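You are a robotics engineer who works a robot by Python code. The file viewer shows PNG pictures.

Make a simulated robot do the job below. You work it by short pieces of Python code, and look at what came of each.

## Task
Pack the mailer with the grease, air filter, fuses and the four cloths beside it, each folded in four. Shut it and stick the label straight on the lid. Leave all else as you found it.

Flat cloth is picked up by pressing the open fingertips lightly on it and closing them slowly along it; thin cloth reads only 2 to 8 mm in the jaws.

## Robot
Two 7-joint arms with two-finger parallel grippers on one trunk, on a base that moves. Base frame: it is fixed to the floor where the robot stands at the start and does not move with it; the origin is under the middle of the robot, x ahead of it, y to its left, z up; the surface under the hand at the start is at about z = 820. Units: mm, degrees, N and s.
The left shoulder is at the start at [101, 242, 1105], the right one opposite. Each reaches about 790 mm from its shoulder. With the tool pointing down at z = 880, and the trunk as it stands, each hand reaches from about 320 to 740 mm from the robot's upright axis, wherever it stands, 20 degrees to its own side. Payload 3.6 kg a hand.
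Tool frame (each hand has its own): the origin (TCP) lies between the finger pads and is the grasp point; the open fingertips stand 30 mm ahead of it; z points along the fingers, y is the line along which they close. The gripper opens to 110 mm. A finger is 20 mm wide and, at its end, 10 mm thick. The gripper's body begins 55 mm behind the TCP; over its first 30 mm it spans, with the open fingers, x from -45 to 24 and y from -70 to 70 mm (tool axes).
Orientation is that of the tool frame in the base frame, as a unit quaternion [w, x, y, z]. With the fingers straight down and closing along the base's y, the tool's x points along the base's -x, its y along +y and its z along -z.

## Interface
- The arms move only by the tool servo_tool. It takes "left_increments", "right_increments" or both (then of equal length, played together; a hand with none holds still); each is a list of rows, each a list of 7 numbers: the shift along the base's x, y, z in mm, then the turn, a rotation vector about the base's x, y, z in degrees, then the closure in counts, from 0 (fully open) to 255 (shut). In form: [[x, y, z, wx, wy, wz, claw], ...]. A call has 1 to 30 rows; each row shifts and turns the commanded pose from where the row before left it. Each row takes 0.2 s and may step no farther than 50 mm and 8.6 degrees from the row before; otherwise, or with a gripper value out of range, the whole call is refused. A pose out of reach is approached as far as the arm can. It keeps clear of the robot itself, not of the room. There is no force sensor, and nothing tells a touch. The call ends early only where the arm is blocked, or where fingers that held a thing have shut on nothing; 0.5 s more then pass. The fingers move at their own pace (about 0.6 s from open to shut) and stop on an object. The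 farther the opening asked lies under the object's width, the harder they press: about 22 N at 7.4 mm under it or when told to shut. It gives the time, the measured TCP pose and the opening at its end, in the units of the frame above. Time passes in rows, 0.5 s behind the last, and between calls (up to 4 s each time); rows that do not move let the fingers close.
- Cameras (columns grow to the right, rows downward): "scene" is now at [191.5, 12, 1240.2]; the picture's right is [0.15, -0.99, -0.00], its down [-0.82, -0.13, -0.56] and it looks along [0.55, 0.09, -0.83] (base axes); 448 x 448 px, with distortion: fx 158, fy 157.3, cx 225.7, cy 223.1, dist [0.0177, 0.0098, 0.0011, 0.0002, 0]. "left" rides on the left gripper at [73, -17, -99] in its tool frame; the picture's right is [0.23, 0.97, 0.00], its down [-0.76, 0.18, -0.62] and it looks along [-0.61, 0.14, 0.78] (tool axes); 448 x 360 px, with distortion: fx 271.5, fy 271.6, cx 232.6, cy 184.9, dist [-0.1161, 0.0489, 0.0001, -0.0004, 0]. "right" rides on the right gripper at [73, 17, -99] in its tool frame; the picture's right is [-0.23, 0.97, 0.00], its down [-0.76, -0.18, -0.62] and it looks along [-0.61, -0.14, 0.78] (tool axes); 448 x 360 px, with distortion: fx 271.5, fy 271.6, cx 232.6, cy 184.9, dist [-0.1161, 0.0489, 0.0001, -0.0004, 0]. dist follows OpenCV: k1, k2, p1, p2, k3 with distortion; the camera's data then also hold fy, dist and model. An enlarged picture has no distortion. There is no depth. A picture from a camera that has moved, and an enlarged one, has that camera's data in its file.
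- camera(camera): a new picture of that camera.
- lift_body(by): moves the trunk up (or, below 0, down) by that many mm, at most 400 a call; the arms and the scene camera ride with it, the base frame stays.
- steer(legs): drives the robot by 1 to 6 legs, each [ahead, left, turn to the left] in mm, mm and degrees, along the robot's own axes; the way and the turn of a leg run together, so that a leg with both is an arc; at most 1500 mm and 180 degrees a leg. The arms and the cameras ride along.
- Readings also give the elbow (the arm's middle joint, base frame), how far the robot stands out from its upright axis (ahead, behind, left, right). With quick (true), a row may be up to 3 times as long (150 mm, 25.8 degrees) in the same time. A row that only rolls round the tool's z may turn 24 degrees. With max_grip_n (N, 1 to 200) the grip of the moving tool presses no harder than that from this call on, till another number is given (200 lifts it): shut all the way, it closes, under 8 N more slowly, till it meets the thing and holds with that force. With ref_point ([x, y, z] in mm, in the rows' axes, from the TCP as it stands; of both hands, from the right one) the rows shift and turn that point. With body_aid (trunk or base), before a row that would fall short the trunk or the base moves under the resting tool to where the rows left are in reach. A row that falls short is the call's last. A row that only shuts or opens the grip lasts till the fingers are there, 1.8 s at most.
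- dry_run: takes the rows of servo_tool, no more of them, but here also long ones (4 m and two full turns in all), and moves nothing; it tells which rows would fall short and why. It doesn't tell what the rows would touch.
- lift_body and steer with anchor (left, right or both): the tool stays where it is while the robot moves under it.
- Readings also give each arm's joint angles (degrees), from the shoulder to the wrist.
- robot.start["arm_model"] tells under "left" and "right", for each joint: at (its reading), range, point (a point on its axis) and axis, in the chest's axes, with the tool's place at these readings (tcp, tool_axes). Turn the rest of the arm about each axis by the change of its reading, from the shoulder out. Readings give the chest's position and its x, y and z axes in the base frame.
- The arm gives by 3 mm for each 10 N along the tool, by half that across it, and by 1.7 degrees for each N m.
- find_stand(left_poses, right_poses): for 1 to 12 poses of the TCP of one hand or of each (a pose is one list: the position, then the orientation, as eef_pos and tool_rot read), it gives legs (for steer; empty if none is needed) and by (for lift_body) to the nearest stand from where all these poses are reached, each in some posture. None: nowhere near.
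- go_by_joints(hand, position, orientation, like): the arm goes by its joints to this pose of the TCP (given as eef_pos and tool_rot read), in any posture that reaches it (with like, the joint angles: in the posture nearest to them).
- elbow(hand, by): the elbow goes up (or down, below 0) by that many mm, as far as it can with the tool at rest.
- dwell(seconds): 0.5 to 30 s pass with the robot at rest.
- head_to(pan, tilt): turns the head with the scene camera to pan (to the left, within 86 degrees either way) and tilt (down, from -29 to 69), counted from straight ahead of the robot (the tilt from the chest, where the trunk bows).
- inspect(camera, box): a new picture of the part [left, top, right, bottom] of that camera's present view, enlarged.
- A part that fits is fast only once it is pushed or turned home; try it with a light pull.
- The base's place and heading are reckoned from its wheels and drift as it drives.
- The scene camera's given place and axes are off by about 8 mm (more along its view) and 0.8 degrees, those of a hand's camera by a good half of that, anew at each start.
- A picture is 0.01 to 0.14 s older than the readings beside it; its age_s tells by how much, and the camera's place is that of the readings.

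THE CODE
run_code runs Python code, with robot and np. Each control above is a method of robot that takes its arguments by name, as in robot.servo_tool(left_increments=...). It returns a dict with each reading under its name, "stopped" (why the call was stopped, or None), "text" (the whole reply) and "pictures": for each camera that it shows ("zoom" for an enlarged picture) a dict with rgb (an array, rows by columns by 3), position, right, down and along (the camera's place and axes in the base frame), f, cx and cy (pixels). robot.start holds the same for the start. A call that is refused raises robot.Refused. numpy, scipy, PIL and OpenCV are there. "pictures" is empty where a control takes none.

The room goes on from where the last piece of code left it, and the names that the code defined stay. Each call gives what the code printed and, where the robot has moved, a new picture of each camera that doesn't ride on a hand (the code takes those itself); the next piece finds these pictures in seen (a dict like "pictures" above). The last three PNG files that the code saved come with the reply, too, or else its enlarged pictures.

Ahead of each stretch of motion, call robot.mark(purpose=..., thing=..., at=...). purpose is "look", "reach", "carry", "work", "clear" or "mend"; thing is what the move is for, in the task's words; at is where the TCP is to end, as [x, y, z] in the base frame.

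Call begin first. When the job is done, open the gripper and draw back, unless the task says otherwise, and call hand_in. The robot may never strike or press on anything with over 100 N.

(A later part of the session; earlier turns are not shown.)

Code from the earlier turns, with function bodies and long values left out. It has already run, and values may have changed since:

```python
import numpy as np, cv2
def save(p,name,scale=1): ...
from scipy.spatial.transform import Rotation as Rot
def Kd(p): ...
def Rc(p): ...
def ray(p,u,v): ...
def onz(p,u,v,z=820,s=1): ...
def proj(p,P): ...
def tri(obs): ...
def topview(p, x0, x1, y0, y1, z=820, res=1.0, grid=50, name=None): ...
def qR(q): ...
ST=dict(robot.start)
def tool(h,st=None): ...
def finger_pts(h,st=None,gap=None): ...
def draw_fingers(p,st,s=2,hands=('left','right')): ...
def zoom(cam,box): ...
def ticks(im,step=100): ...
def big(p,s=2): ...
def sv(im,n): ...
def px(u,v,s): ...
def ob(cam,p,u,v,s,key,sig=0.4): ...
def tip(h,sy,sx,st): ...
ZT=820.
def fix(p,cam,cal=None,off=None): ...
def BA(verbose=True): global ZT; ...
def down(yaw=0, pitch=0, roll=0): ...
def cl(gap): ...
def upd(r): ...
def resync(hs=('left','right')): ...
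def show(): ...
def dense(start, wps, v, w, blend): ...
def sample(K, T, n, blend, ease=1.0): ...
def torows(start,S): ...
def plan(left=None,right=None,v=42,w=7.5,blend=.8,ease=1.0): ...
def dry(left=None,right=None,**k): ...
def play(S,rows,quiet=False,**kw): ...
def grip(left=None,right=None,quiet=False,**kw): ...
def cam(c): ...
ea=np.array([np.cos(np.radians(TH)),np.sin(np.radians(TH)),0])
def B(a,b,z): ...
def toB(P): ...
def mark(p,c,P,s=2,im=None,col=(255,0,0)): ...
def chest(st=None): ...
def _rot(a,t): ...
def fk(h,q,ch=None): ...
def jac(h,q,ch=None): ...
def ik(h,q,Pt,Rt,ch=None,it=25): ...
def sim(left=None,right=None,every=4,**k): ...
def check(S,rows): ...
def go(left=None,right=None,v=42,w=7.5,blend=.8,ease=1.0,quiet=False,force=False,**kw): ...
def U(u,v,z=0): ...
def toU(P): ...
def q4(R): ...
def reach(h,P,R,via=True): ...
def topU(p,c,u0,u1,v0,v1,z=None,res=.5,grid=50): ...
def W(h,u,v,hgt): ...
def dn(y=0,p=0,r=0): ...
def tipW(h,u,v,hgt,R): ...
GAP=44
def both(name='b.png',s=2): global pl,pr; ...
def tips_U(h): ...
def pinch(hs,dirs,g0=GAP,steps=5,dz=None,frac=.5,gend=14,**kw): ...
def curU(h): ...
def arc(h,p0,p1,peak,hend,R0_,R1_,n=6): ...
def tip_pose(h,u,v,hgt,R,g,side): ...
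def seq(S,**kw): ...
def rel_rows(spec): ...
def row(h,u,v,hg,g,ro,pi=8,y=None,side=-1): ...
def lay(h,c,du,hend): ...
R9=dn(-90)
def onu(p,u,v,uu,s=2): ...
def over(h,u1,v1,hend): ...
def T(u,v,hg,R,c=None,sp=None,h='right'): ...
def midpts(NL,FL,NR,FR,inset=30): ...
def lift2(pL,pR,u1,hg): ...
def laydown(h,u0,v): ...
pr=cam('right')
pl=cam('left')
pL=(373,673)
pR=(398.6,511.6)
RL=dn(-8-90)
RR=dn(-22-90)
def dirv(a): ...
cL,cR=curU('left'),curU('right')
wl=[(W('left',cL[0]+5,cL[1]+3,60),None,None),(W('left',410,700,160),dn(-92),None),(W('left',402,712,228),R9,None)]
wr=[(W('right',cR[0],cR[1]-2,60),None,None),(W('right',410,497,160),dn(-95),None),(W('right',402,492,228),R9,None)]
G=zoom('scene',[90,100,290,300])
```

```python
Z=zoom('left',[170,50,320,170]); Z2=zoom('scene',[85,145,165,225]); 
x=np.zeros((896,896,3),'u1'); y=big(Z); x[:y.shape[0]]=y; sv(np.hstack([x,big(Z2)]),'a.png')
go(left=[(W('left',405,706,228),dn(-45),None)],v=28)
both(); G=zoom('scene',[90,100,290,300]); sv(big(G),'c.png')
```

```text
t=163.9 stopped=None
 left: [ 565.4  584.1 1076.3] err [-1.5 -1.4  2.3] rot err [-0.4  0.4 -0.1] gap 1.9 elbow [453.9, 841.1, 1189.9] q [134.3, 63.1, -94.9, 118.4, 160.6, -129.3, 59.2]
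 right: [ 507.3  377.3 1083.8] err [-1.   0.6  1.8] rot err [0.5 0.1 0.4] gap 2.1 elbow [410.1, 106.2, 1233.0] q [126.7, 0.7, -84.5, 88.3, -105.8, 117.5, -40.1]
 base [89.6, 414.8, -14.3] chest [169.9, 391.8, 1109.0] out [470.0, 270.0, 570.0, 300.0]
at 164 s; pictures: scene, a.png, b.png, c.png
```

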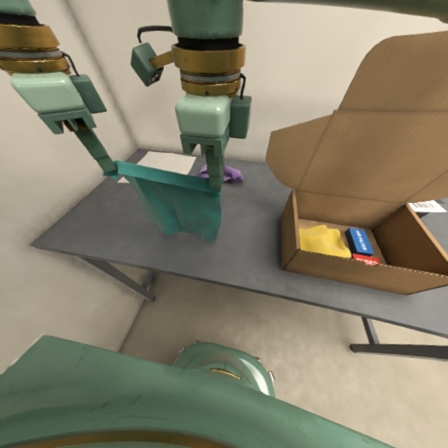

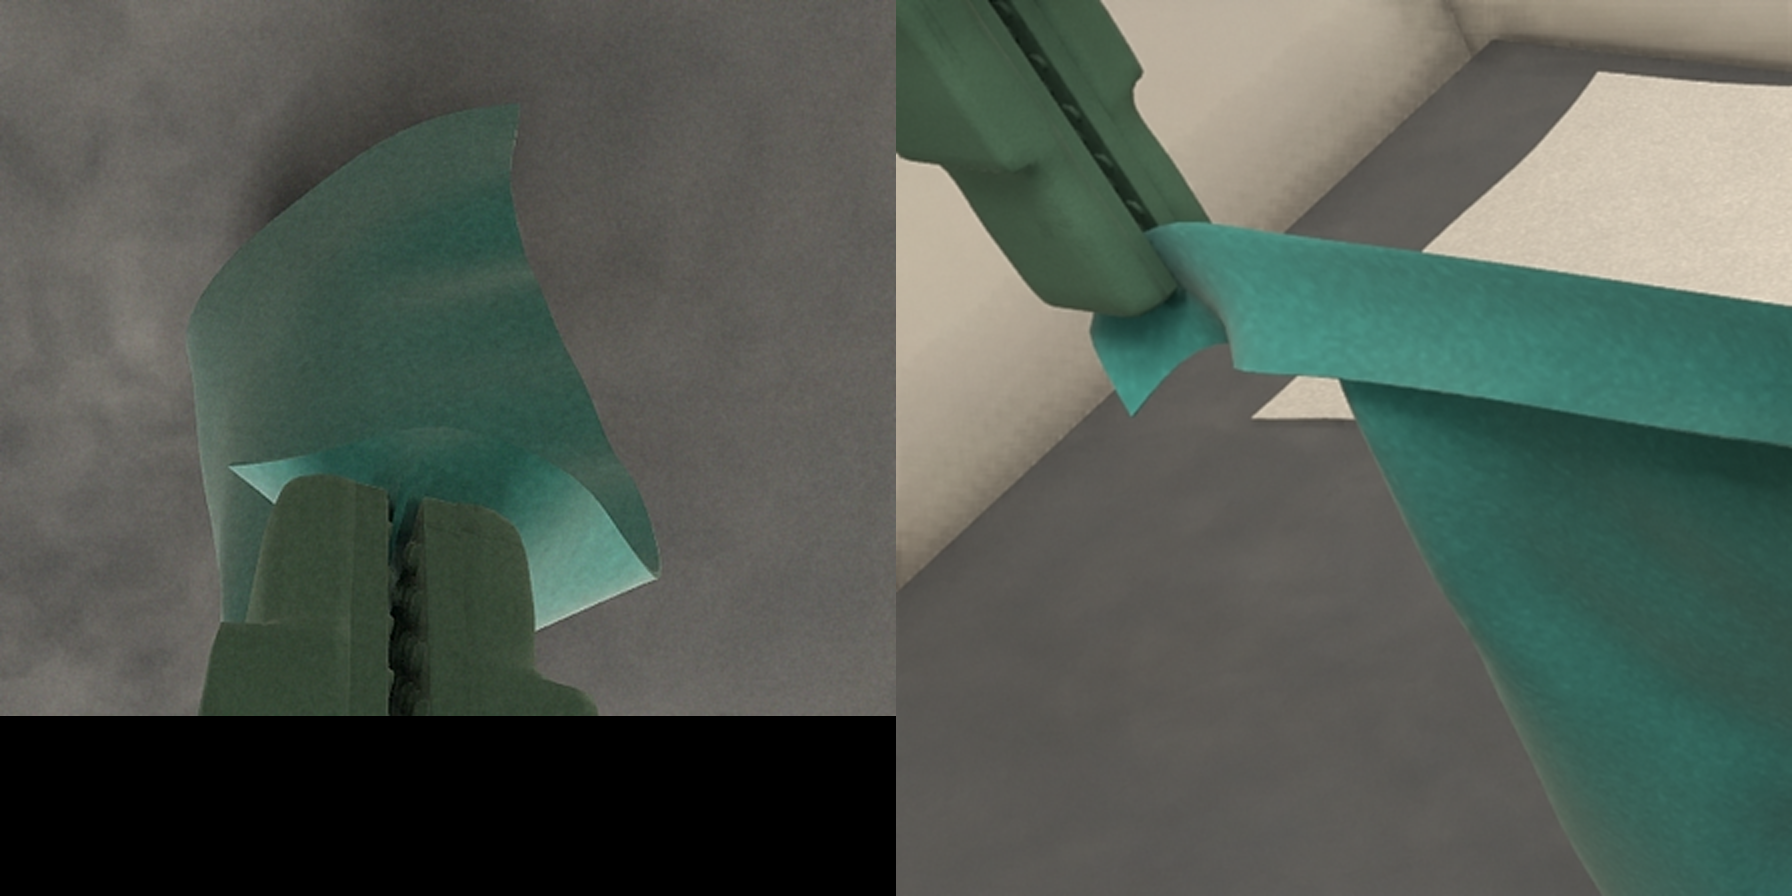

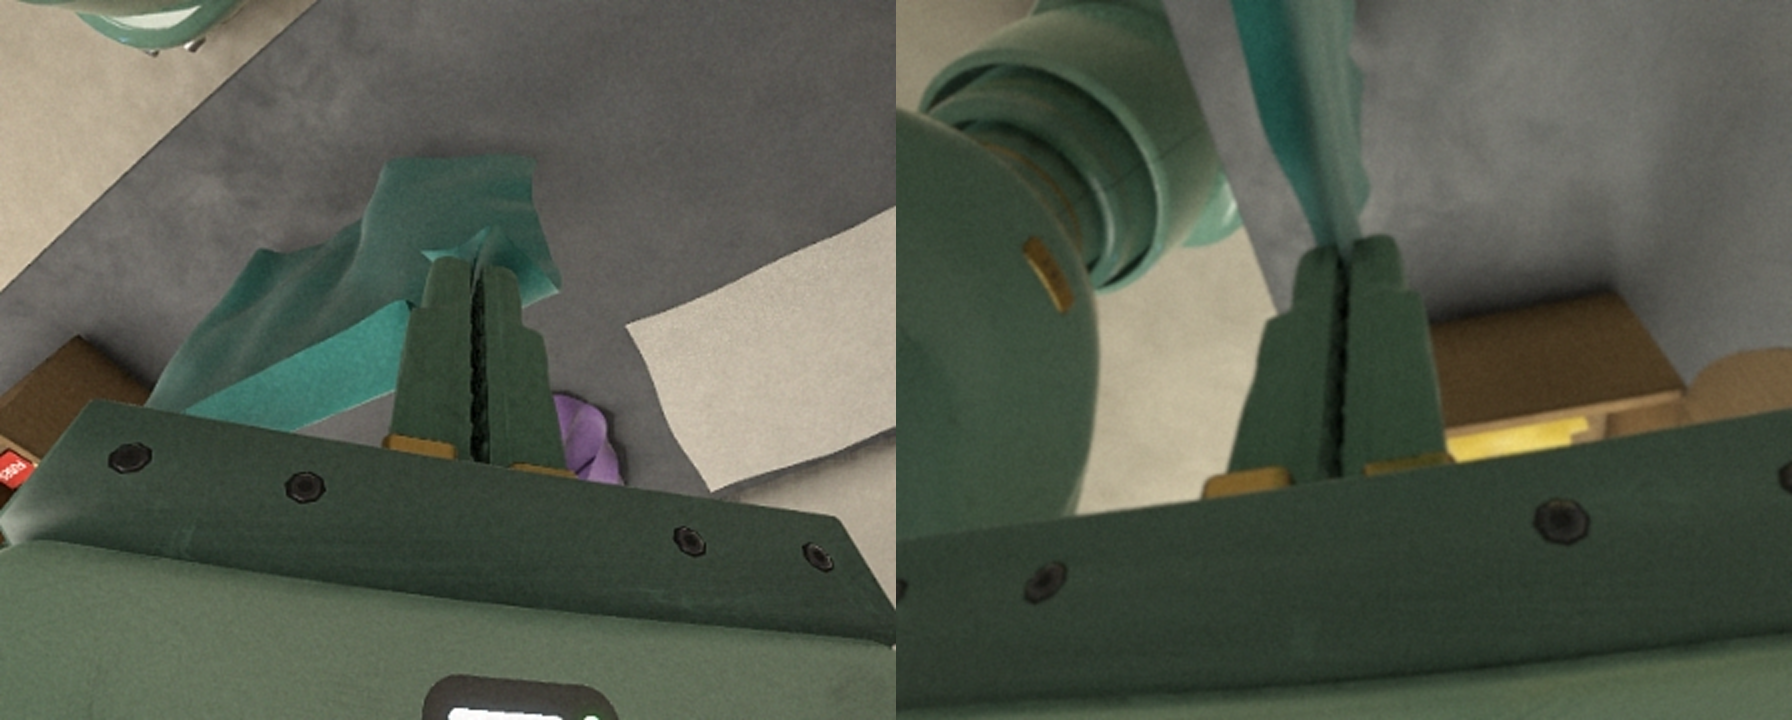

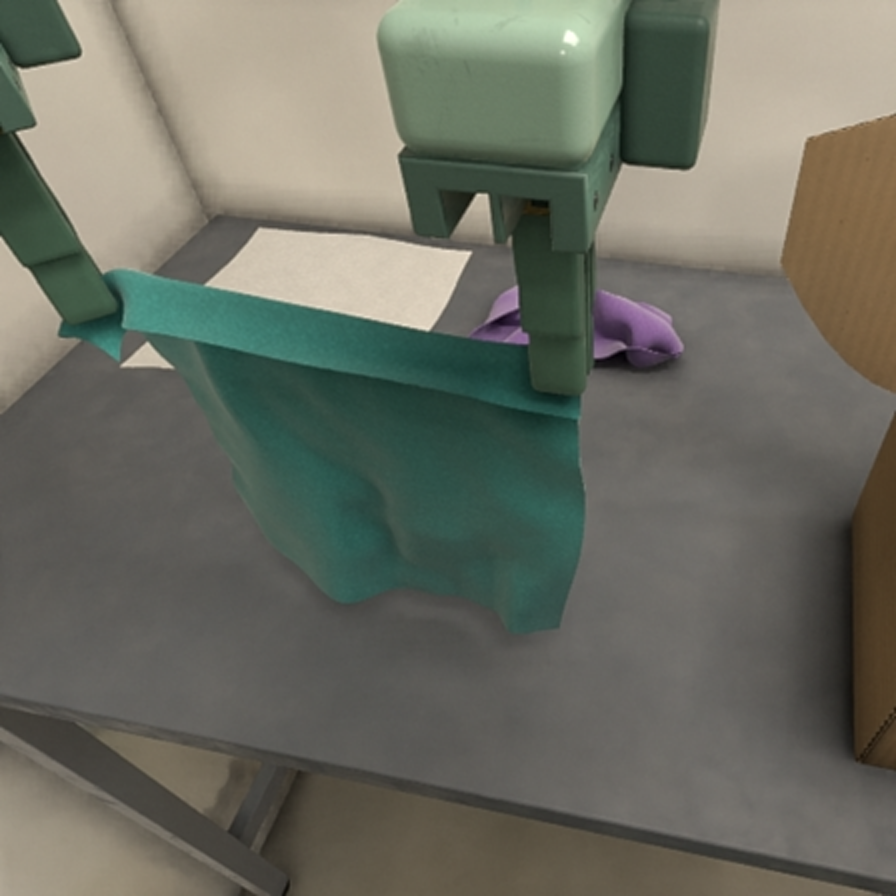

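```python
print(tips_U('left'), tips_U('right'))
p=cam('scene'); sv(big(p,2),'s.png')
both('b.png')
```

```text
[[ 403.1  703.3 1049.7]
 [ 404.4  704.7 1049.7]] [[ 399.7  492.6 1050.8]
 [ 401.8  492.6 1050.8]]
at 164 s; pictures: s.png, b.png
```

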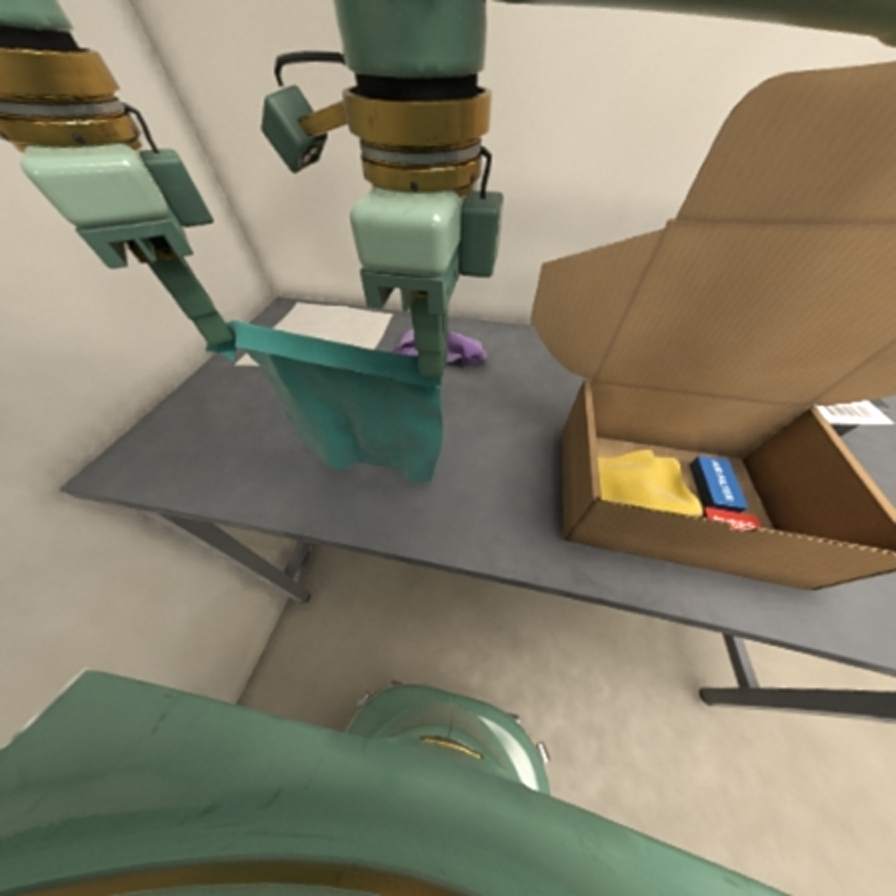

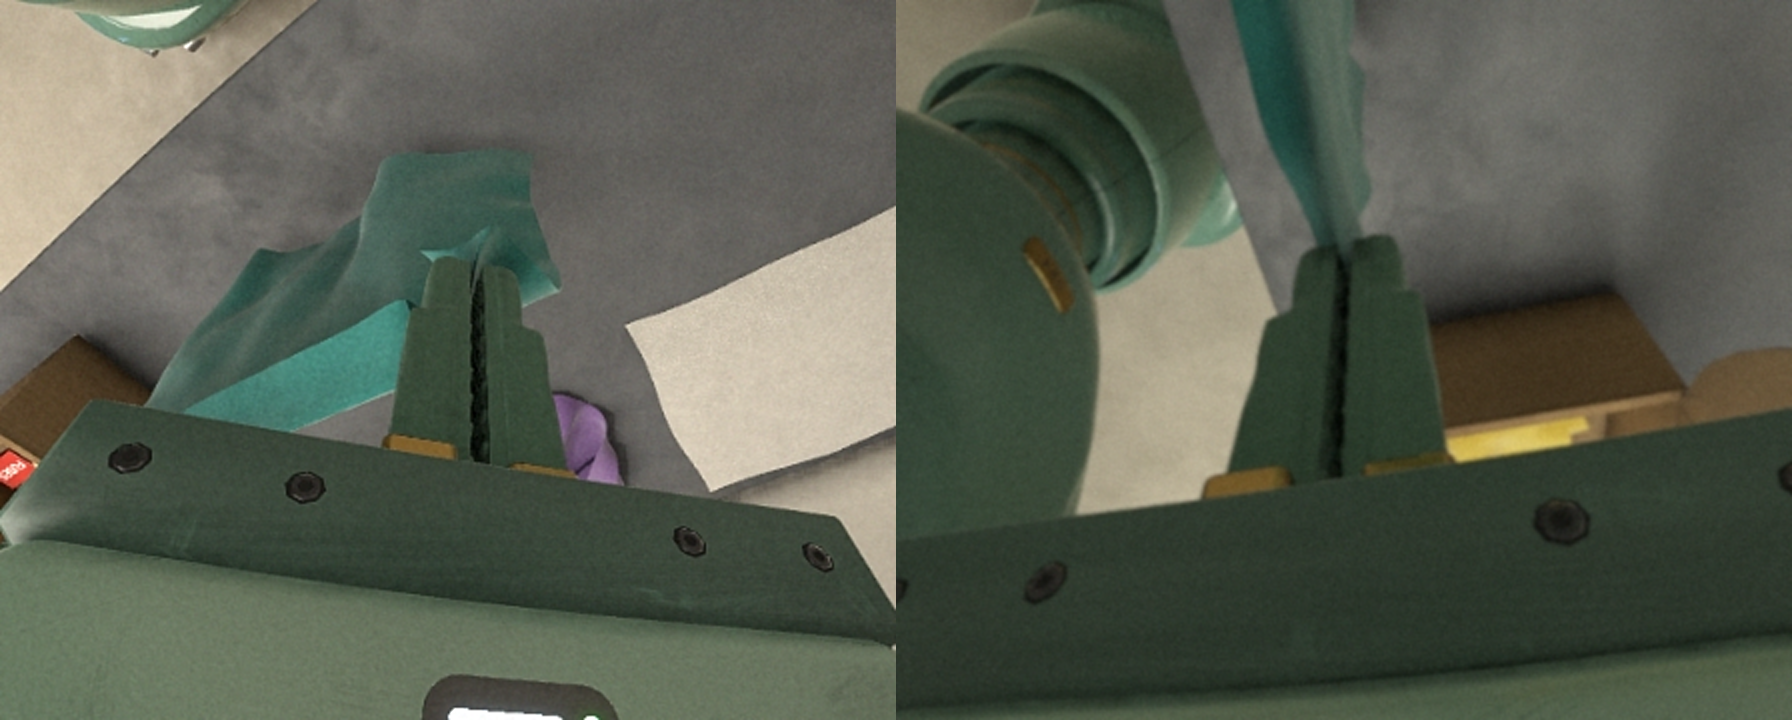

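```python
z=zoom('scene',[95,145,235,255]); sv(big(z,2),'z.png')
z2=zoom('left',[110,60,310,220]); sv(big(z2,2),'z2.png')
import inspect
```

```text
at 164 s; pictures: z.png, z2.png
```

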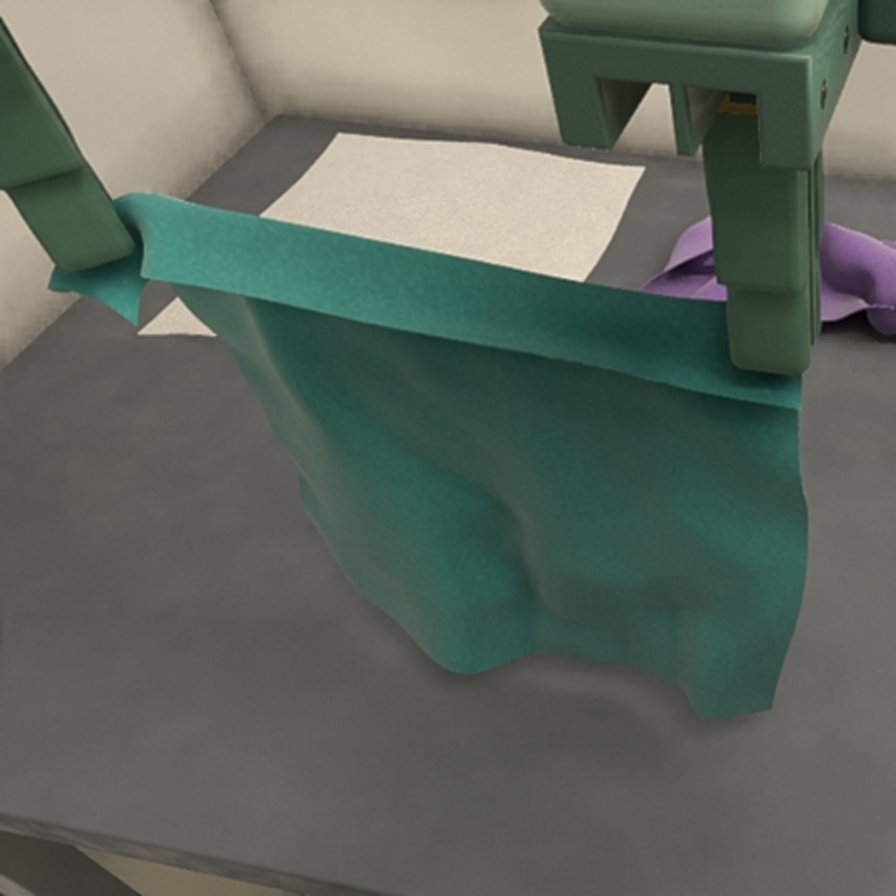

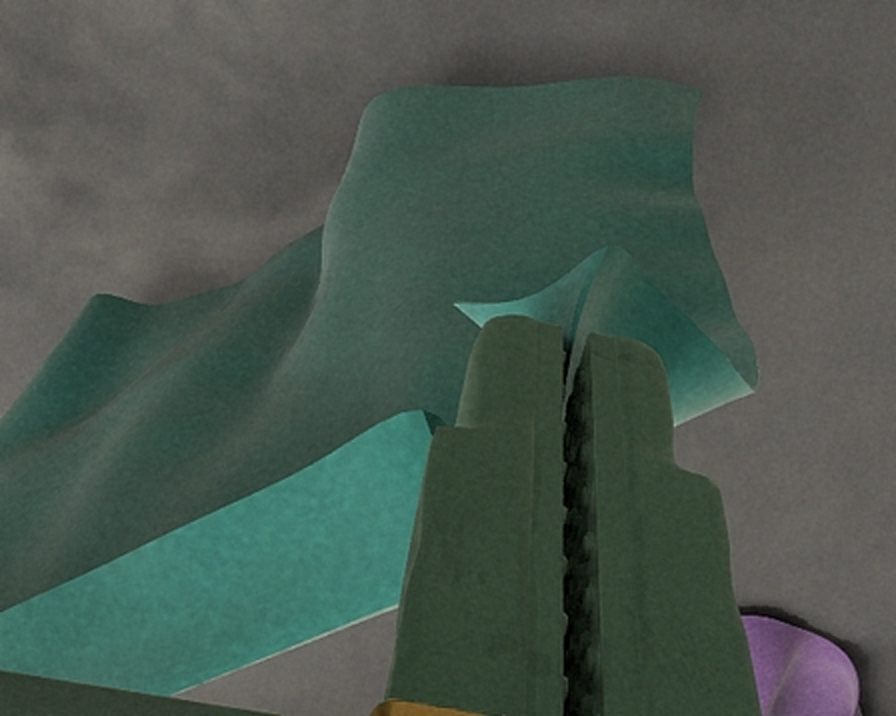

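```python
zl=z2
for nm,(x,y) in dict(BL=(698,90),B2=(600,78),B3=(385,92),B4=(325,228),B5=(170,303),B6=(97,294)).items():
    for hh in (15,30):
        P=onz(zl,x,y,ZT+hh,2); print(nm,hh,np.round(toU(P),0),end=' | ')
    print()
for nm,(x,y) in dict(BR=(772,708),B6=(710,718),B5=(660,672),B4=(545,657),B3=(465,673),B2=(350,585),BL=(303,510)).items():
    for hh in (15,30):
        P=onz(z,x,y,ZT+hh,2); print(nm,hh,np.round(toU(P),0),end=' | ')
    print()
```

```text
BL 15 [449. 725. 834.] | BL 30 [444. 726. 849.] | 
B2 15 [431. 703. 834.] | B2 30 [428. 705. 849.] | 
B3 15 [403. 650. 834.] | B3 30 [400. 654. 849.] | 
B4 15 [425. 610. 834.] | B4 30 [422. 616. 849.] | 
B5 15 [419. 552. 834.] | B5 30 [415. 560. 849.] | 
B6 15 [404. 534. 834.] | B6 30 [402. 544. 849.] | 
BR 15 [427. 519. 834.] | BR 30 [418. 516. 849.] | 
B6 15 [415. 546. 834.] | B6 30 [407. 542. 849.] | 
B5 15 [435. 577. 834.] | B5 30 [426. 571. 849.] | 
B4 15 [432. 634. 834.] | B4 30 [423. 627. 849.] | 
B3 15 [416. 668. 834.] | B3 30 [407. 660. 849.] | 
B2 15 [455. 749. 834.] | B2 30 [445. 738. 849.] | 
BL 15 [498. 800. 834.] | BL 30 [486. 786. 849.] |
at 164 s; pictures: none, as the robot has not moved
```

```python
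robot.mark(purpose='work',thing='teal cloth',at=[float(x) for x in W('right',562,492,78)])
RL=dn(-45)
path=[(400,204),(416,186),(452,174),(562,80)]
L=[T(u,707,hh,RL,h='left') for u,hh in path]
Rr=[T(u,492,hh,R9,h='right') for u,hh in path]
r=go(left=L,right=Rr,v=24)
p=cam('scene'); z=zoom('scene',[105,140,245,260]); sv(big(z,2),'z.png'); both('b.png')
```

```text
t=167.1 stopped=None
 left: [718.1 545.6 928.7] err [-1.2 -2.4  2.7] rot err [-0.1  0.3 -0.1] gap 1.9 elbow [526.9, 763.0, 1111.9] q [104.8, 46.9, -90.0, 86.9, 127.7, -111.5, 31.4]
 right: [662.2 338.8 936.5] err [-1.2  1.3  2.5] rot err [0.2 0.1 0.6] gap 2.1 elbow [439.1, 154.0, 1139.9] q [110.5, -9.3, -99.6, 51.4, -109.9, 104.1, -63.9]
 base [89.6, 414.8, -14.3] chest [169.9, 391.7, 1109.0] out [630.0, 270.0, 520.0, 300.0]
at 167 s; pictures: scene, z.png, b.png
```

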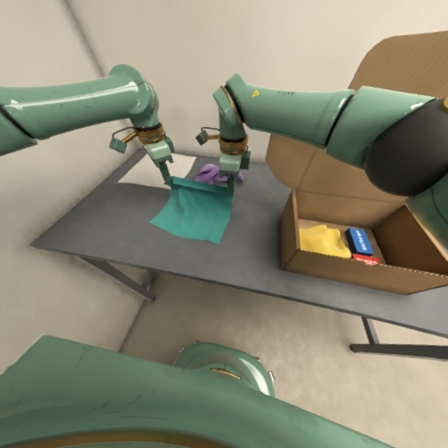

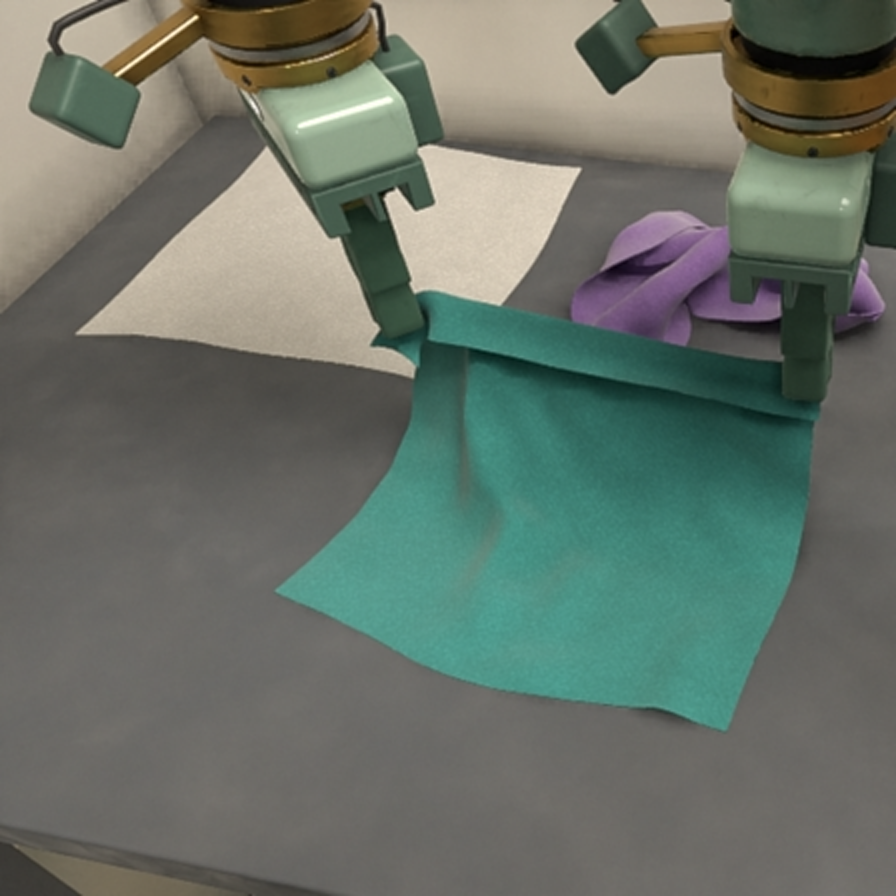

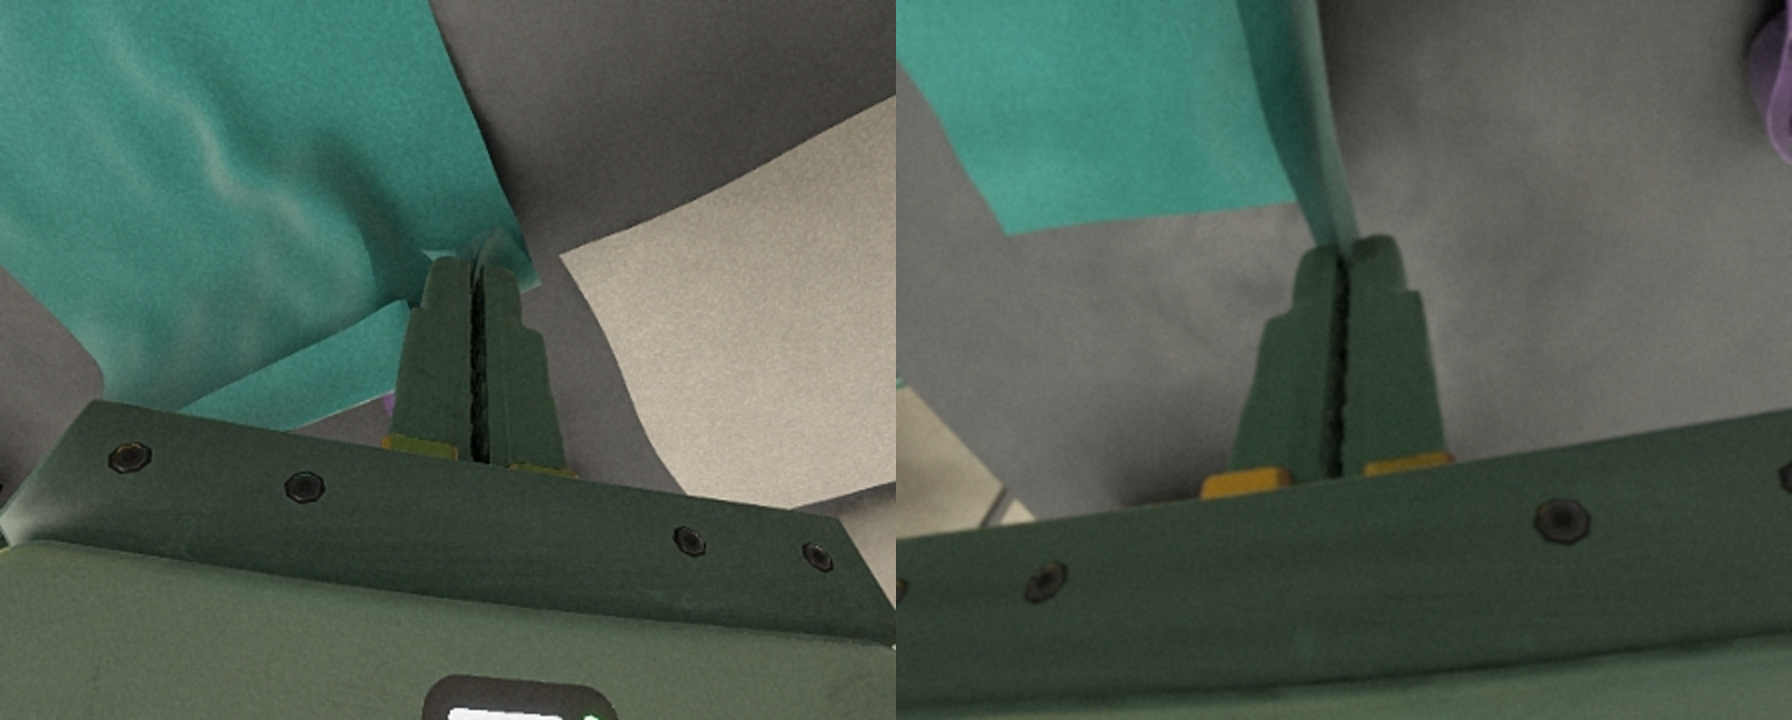

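```python
zf=fix(z,'scene'); prf=fix(pr,'right'); plf=fix(pl,'left')
for nm,(x,y) in dict(NL=(276,592),N2=(420,665),N3=(500,692),N4=(650,710),NR=(727,729),Lm=(345,525),Lm2=(390,465),Rm=(793,575)).items():
    print(nm,np.round(toU(onz(zf,x,y,ZT+2,2)),0))
print('right cam NR',np.round(toU(onz(prf,1008-896,236,ZT+2,2)),0), np.round(toU(onz(prf,1290-896,204,ZT+2,2)),0), np.round(toU(onz(prf,2,62,ZT+2,2)),0))
print('left cam edge',np.round(toU(onz(plf,430,2,ZT+2,2)),0), np.round(toU(onz(plf,465,90,ZT+2,2)),0), 'white corner', np.round(toU(onz(plf,560,256,ZT+2,2)),0))
print(tips_U('left'),tips_U('right'))
```

```text
NL [444. 742. 821.]
N2 [417. 652. 821.]
N3 [411. 609. 821.]
N4 [416. 537. 821.]
NR [414. 499. 821.]
Lm [493. 728. 821.]
Lm2 [540. 724. 821.]
Rm [509. 488. 821.]
right cam NR [410. 499. 821.] [530. 486. 821.] [410. 566. 821.]
left cam edge [497. 729. 821.] [527. 724. 821.] white corner [606. 723. 821.]
[[560.6 703.7 902.1]
 [561.9 705.  902.1]] [[559.4 493.1 903.5]
 [561.5 493.1 903.5]]
at 167 s; pictures: none, as the robot has not moved
```

```python
robot.mark(purpose='work',thing='teal cloth',at=[float(x) for x in W('right',464,499,0)])
RL2=dn(-105)
Rr=[T(u,v,hh,R9,h='right') for u,v,hh in [(556,493,66),(525,495,60),(485,498,43),(459,500,21),(462,500,9),(465,500,0.5)]]
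L=[T(u,v,hh,dn(y),h='left') for u,v,hh,y in [(564,707,66,-52),(538,709,60,-68),(503,711,45,-88),(478,713,24,-105),(481,713,10,-105),(485,713,-0.5,-105)]]
r=go(left=L,right=Rr,v=18,blend=.6)
z=zoom('scene',[115,150,245,260]); sv(big(z,2),'z.png'); both('b.png')
```

```text
t=169.6 stopped=None
 left: [644.9 572.  847.6] err [-1.3 -0.7  2.1] rot err [-0.1  0.2 -0.1] gap 1.9 elbow [489.1, 815.0, 1055.1] q [86.7, 57.8, -81.3, 106.7, 114.0, -106.0, -22.8]
 right: [569.9 368.8 856.2] err [-1.4 -0.2  1.7] rot err [-0.2  0.  -0.2] gap 2.1 elbow [438.8, 115.9, 1094.9] q [102.2, -2.5, -99.7, 80.5, -118.5, 96.4, -36.3]
 base [89.6, 414.8, -14.3] chest [169.7, 391.8, 1108.7] out [560.0, 270.0, 560.0, 300.0]
at 170 s; pictures: scene, z.png, b.png
```

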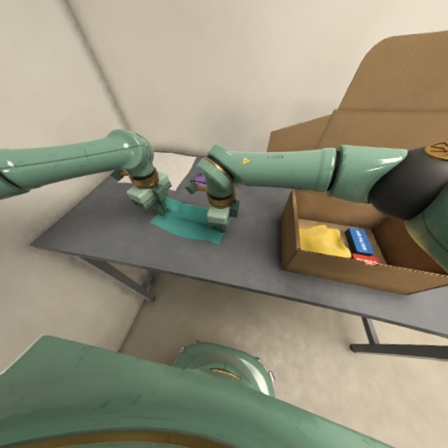

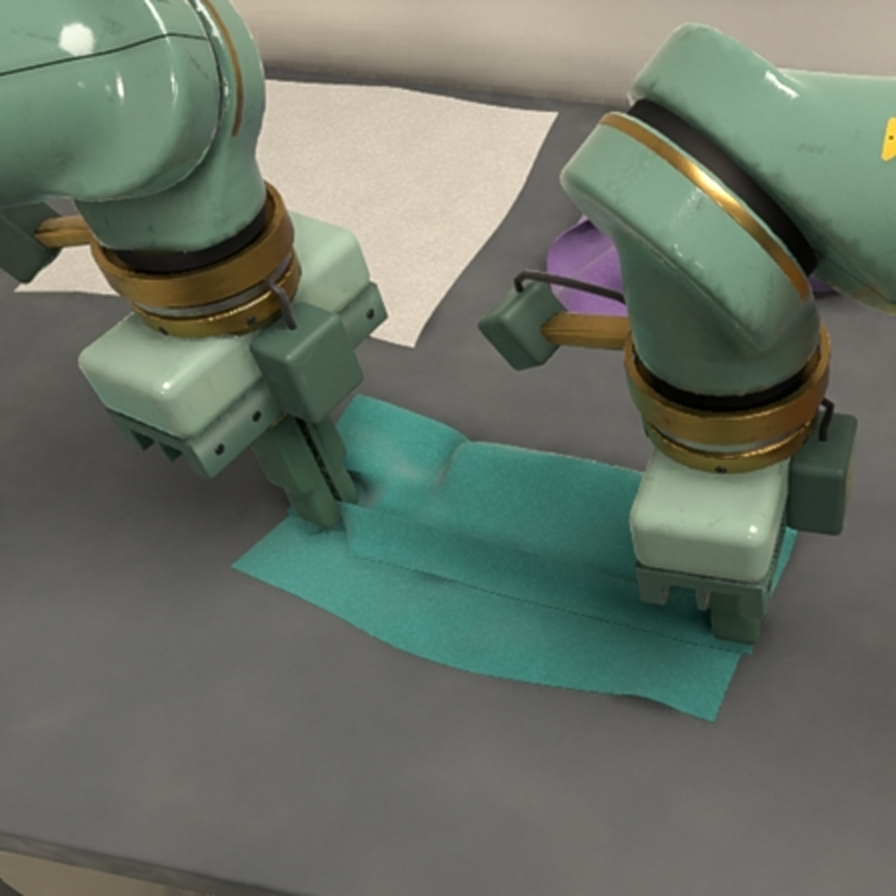

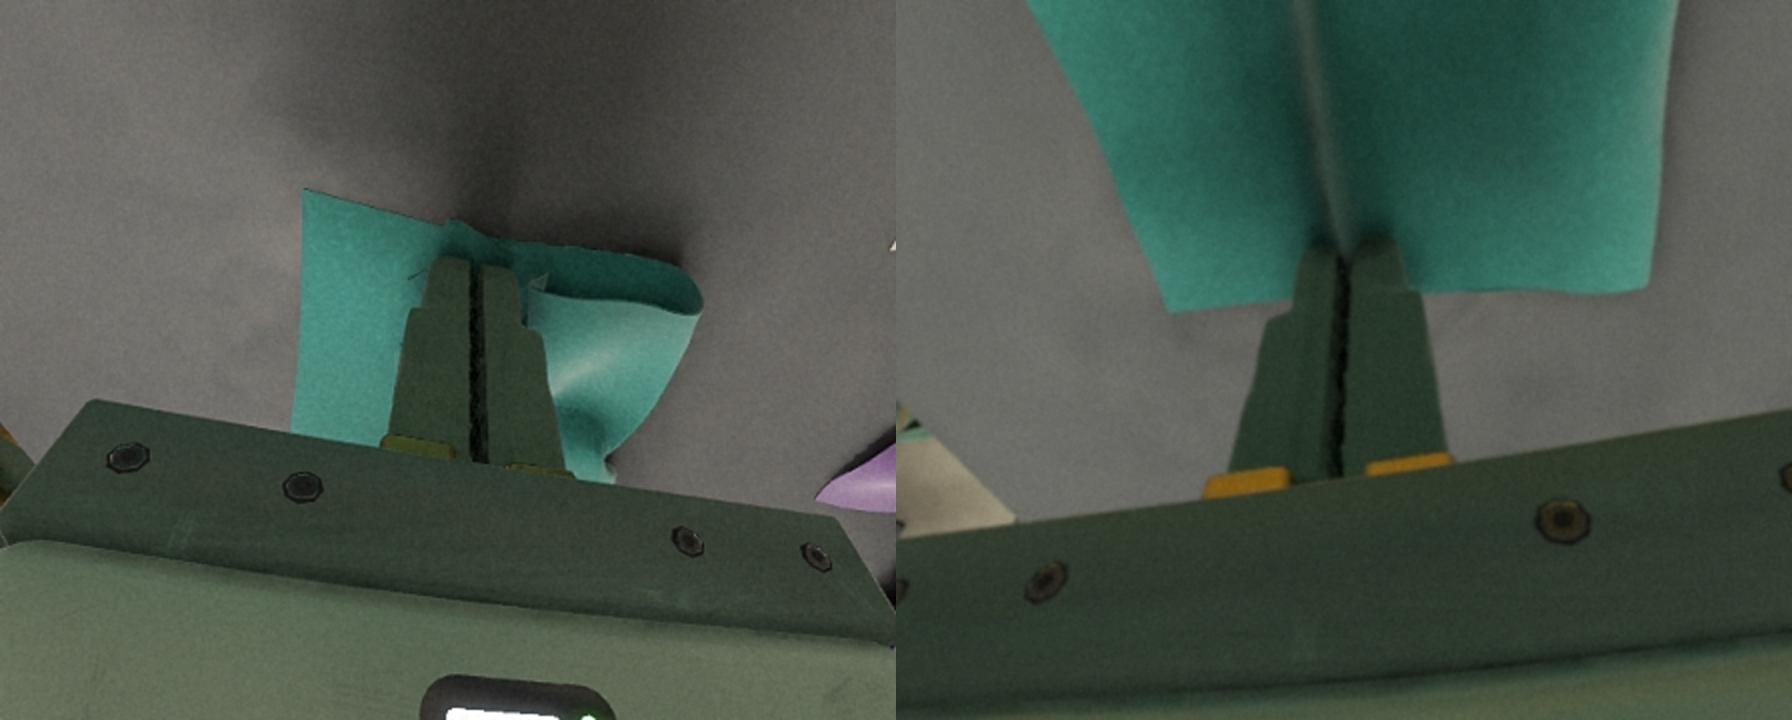

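```python
robot.mark(purpose='clear',thing='teal cloth',at=[float(x) for x in W('right',440,520,70)])
S={'left':[],'right':[]}
for gl,gr in [(14,14),(26,24),(38,33),(48,42),(56,48),(56,48)]:
    S['left'].append(row('left',486,713,-1.0,gl,0,0,y=-105,side=1))
    S['right'].append(row('right',466,500,0.3,gr,0,0,y=-90,side=1))
for hh in (8,30,60):
    S['left'].append(row('left',486,713,hh,56,0,0,y=-105,side=1))
    S['right'].append(row('right',466,500,hh,48,0,0,y=-90,side=1))
r=seq(S)
z=zoom('scene',[115,150,245,260]); sv(big(z,2),'z.png'); both('b.png')
```

```text
t=171.9 stopped=None
 left: [622.2 586.4 907.4] err [-0.5  0.3  1.4] rot err [-0.2  0.1 -0.1] gap 55.5 elbow [475.0, 836.1, 1084.0] q [94.2, 63.1, -80.4, 114.3, 124.7, -113.7, -16.6]
 right: [548.  374.6 914.9] err [-1.  -0.1  0.9] rot err [0.  0.2 0.2] gap 48.3 elbow [437.0, 109.1, 1133.0] q [108.8, -1.0, -96.2, 87.2, -115.2, 101.2, -34.2]
 base [89.6, 414.8, -14.3] chest [170.1, 391.7, 1108.6] out [530.0, 270.0, 580.0, 300.0]
at 172 s; pictures: scene, z.png, b.png
```

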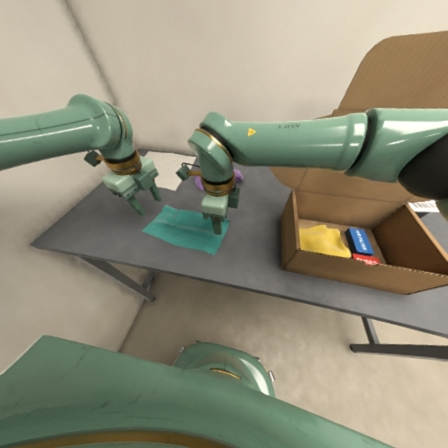

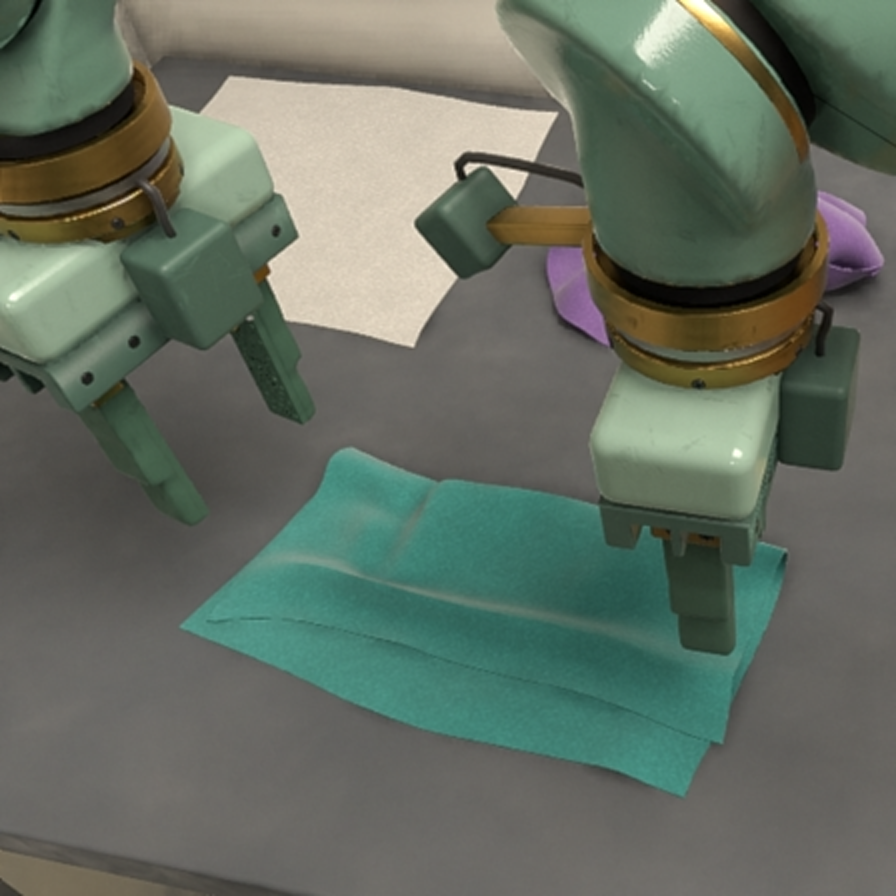

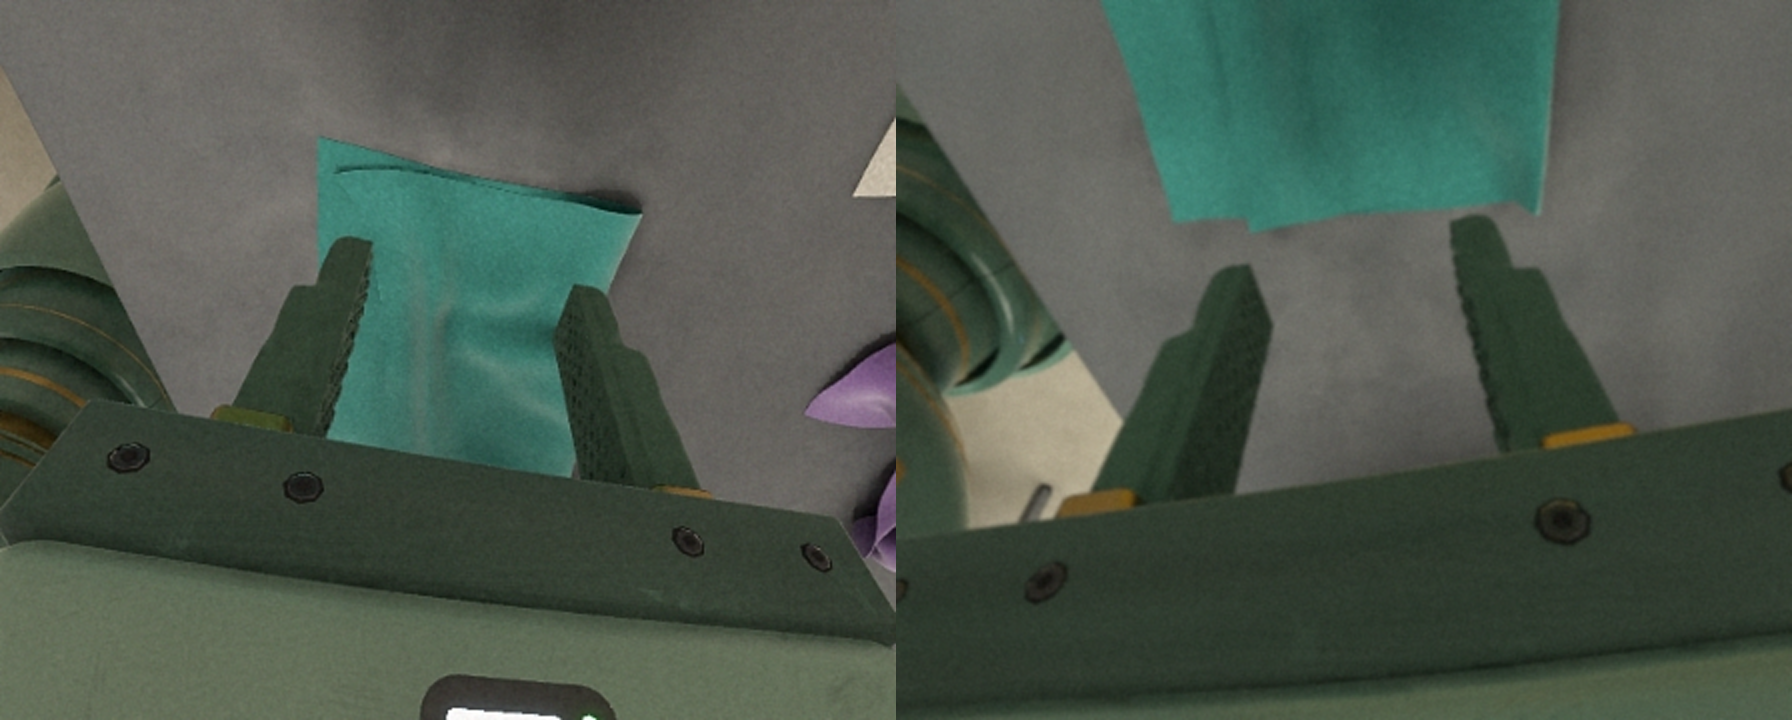

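```python
zf=fix(z,'scene'); prf=fix(pr,'right'); plf=fix(pl,'left')
def m(p,d,hh=2,s=2,off=0):
    for nm,(x,y) in d.items(): print(nm,np.round(toU(onz(p,x-off,y,ZT+hh,s))[:2],0),end='; ')
    print()
m(zf,dict(bNL=(180,628),b2=(340,698),b3=(440,732),b4=(610,768),bNR=(685,796),tNL=(208,622),t2=(330,622),t3=(470,662),t4=(590,697),tNR=(723,743)))
m(zf,dict(cL=(345,449),c2=(440,480),c3=(530,490),c4=(598,503),cR=(787,549)),hh=8)
m(prf,dict(bNR=(1175,221),tNR=(1252,232),cR=(1538,213),c2=(1558,5),b2=(1105,5)),off=896)
m(plf,dict(bNL=(319,137),tNL=(336,172),cL=(641,213),b2=(328,430)))
sv(topU(z,'scene',340,620,440,800,res=0.5),'t.png')
```

```text
bNL [407. 747.]; b2 [388. 660.]; b3 [382. 611.]; b4 [381. 536.]; bNR [375. 502.]; tNL [413. 736.]; t2 [425. 682.]; t3 [418. 612.]; t4 [412. 554.]; tNR [402. 493.]; 
cL [522. 718.]; c2 [512. 663.]; c3 [515. 617.]; c4 [514. 582.]; cR [505. 486.]; 
bNR [373. 503.]; tNR [399. 493.]; cR [499. 479.]; c2 [508. 542.]; b2 [380. 570.]; 
bNL [408. 750.]; tNL [411. 738.]; cL [523. 718.]; b2 [383. 609.];
at 172 s; pictures: t.png
```

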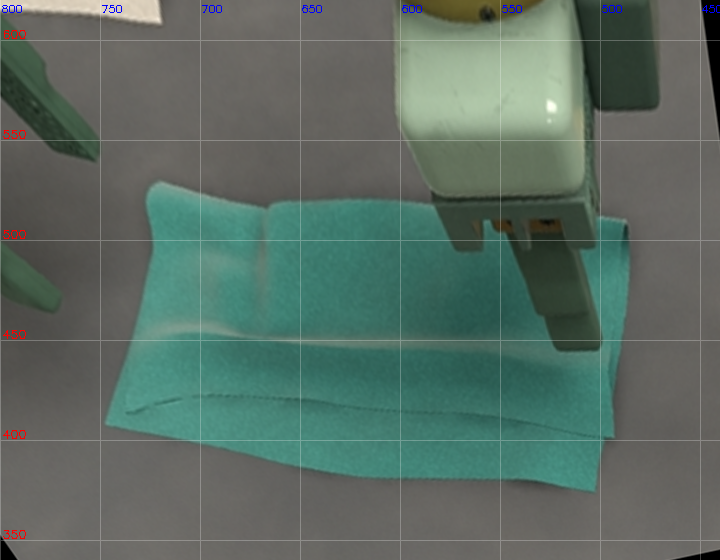

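```python
from scipy.spatial import cKDTree
def boxpts(x,y,z,st=8):
    g=np.meshgrid(*[np.linspace(a,b,max(2,int((b-a)/st)+1)) for a,b in (x,y,z)],indexing='ij'); return np.stack([k.ravel() for k in g],1)
def handpts(h,g=44):
    cy=-17 if h=='left' else 17
    P=[boxpts((-10,10),(g/2,g/2+10),(-10,30),5),boxpts((-10,10),(-g/2-10,-g/2),(-10,30),5),
       boxpts((-12,12),(g/2,g/2+20),(-55,-10),6),boxpts((-12,12),(-g/2-20,-g/2),(-55,-10),6),
       boxpts((-24,24),(-57,57),(-115,-55)),boxpts((-46,-24),(-25,25),(-115,-62)),boxpts((62,95),(cy-18,cy+18),(-125,-87))]
    a=np.linspace(0,2*np.pi,24,endpoint=False)
    for zz in range(-165,-110,8): P.append(np.c_[43*np.cos(a),43*np.sin(a),np.full(24,zz)])
    for zz in range(-250,-165,10): P.append(np.c_[62*np.cos(a),62*np.sin(a),np.full(24,zz)])
    for t in np.linspace(0,1,6): P.append(np.array([[40+30*t,cy*(.5+.5*t),-125+12*t]]))
    return np.vstack(P)
def hp(h,P,R,g=44): return R.apply(handpts(h,g))+np.array(P)+np.array([0,0,0])
def clear2(a,b,g=44):
    A=hp('left',a[0],a[1],g); Bq=hp('right',b[0],b[1],g)
    return cKDTree(A).query(Bq)[0].min()
for pl_,pr_ in [(6,-12),(8,-10),(5,-10),(9,-12)]:
    a=T(501,603,0,dn(-189,pl_),h='left'); b=T(397,620,0,dn(-189,pr_),h='right')
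    print(pl_,pr_,round(clear2(a,b),1))
Lw=[T(505,690,55,dn(-135,3),cl(44),h='left'),T(515,630,40,dn(-172,7),cl(44),h='left'),T(501,603,18,dn(-189,8),cl(44),h='left')]
Rw=[T(405,525,55,dn(-125,-4),cl(44),h='right'),T(385,585,40,dn(-168,-10),cl(44),h='right'),T(397,620,18,dn(-189,-12),cl(44),h='right')]
print([round(clear2(a,b),1) for a,b in zip(Lw,Rw)])
sim(left=Lw,right=Rw); print(dry(left=Lw,right=Rw))
```

```text
6 -12 7.8
8 -10 8.0
5 -10 1.7
9 -12 14.9
[np.float64(66.7), np.float64(35.7), np.float64(12.5)]
l 3 [649. 559. 903.] q [  92.   56.  -78.  105.  125. -116.  -38.] elb [ 499.  806. 1072.] err 0.0
l 7 [660. 521. 895.] q [  90.   47.  -75.   98.  127. -120.  -59.] elb [ 521.  768. 1058.] err 0.0
l 11 [655. 481. 882.] q [  88.   39.  -74.   93.  128. -125.  -78.] elb [ 537.  728. 1043.] err 0.0
l 14 [639. 460. 864.] q [  85.   36.  -74.   94.  127. -127.  -87.] elb [ 539.  710. 1027.] err 0.0
r 3 [527. 397. 910.] q [ 105.   -2.  -93.   92. -121.  102.   -4.] elb [ 439.  113. 1115.] err 0.0
r 7 [514. 434. 902.] q [ 102.   -7.  -91.   93. -130.  105.   30.] elb [ 441.  143. 1097.] err 0.0
r 11 [513. 478. 889.] q [  99.  -17.  -92.   85. -140.  109.   58.] elb [ 438.  195. 1082.] err 0.0
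r 13 [527. 501. 874.] q [  97.  -20.  -93.   79. -142.  108.   71.] elb [ 434.  213. 1072.] err 12.7
r 14 [529. 504. 871.] q [  97.  -20.  -93.   79. -142.  107.   74.] elb [ 434.  213. 1071.] err 16.9
15 rows: right hand would fall short: row 15 (row 15: joint 2 at its end (1 is at the shoulder); short by 5.0 mm and 2.0 degrees; no clear posture reaches the last pose from here; it does with the base 71.0 mm ahead and 71.0 to the left; it does with the tool turned by [13.0, -6.0, 3.0] degrees about the base axes; with body_aid the robot looks for a place from which the rows are in reach)
{'stopped': None, 'text': 'right hand would fall short: row 15 (row 15: joint 2 at its end (1 is at the shoulder); short by 5.0 mm and 2.0 degrees; no clear posture reaches the last pose from here; it does with the base 71.0 mm ahead and 71.0 to the left; it does with the tool turned by [13.0, -6.0, 3.0] degrees about the base axes; with body_aid the robot looks for a place from which the rows are in reach)', 'right hand would fall short': 'row 15 (row 15: joint 2 at its end (1 is at the shoulder); short by 5.0 mm and 2.0 degrees; no clear posture reaches the last pose from here; it does with the base 71.0 mm ahead and 71.0 to the left; it does with the tool turned by [13.0, -6.0, 3.0] degrees about the base axes; with body_aid the robot looks for a place from which the rows are in reach)', 'pictures': {}}
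at 172 s; pictures: scene
```

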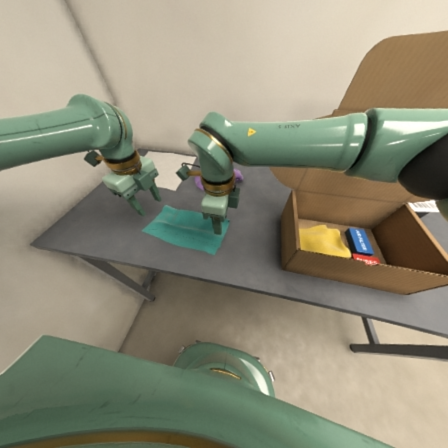

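```python
def dr(**k):
    import io,contextlib
    b=io.StringIO()
    with contextlib.redirect_stdout(b): r=dry(**k)
    return r['text'][:230]
for pl_,pr_,ur,ro in [(12,-8,399,0),(14,-6,399,0),(16,-3,399,0),(12,-8,402,4),(12,-8,402,-4)]:
    Lw=[T(505,690,55,dn(-135,4),cl(44),h='left'),T(515,630,40,dn(-172,pl_-2),cl(44),h='left'),T(501,603,14,dn(-189,pl_),cl(44),h='left'),T(501,603,-2,dn(-189,pl_),cl(44),h='left')]
    Rw=[T(410,525,55,dn(-125,-3),cl(44),h='right'),T(392,585,40,dn(-168,pr_),cl(44),h='right'),T(ur,619,14,dn(-189,pr_,ro),cl(44),h='right'),T(ur,619,-1,dn(-189,pr_,ro),cl(44),h='right')]
    print(pl_,pr_,ur,ro,[round(float(clear2(a,b)),1) for a,b in zip(Lw,Rw)],dr(left=Lw,right=Rw))
```

```text
12 -8 399 0 [63.9, 30.6, 9.8, 10.2] right hand would fall short: row 15 (row 15: joint 2 at its end (1 is at the shoulder); short by 7.0 mm and 0.0 degrees; no clear posture reaches the last pose from here; it does with the base 71.0 mm ahead and 71.0 to the left; i
14 -6 399 0 [63.9, 30.1, 9.6, 9.6] every row is in reach
16 -3 399 0 [63.9, 27.0, 6.5, 7.0] every row is in reach
12 -8 402 4 [63.9, 30.6, 6.7, 7.2] right hand would fall short: row 14 (row 14: joint 2 at its end (1 is at the shoulder); short by 14.0 mm and 5.0 degrees; no clear posture reaches the last pose from here; it does with the base 71.0 mm ahead and 71.0 to the left; 
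12 -8 402 -4 [63.9, 30.6, 7.1, 7.5] every row is in reach
at 172 s; pictures: scene
```

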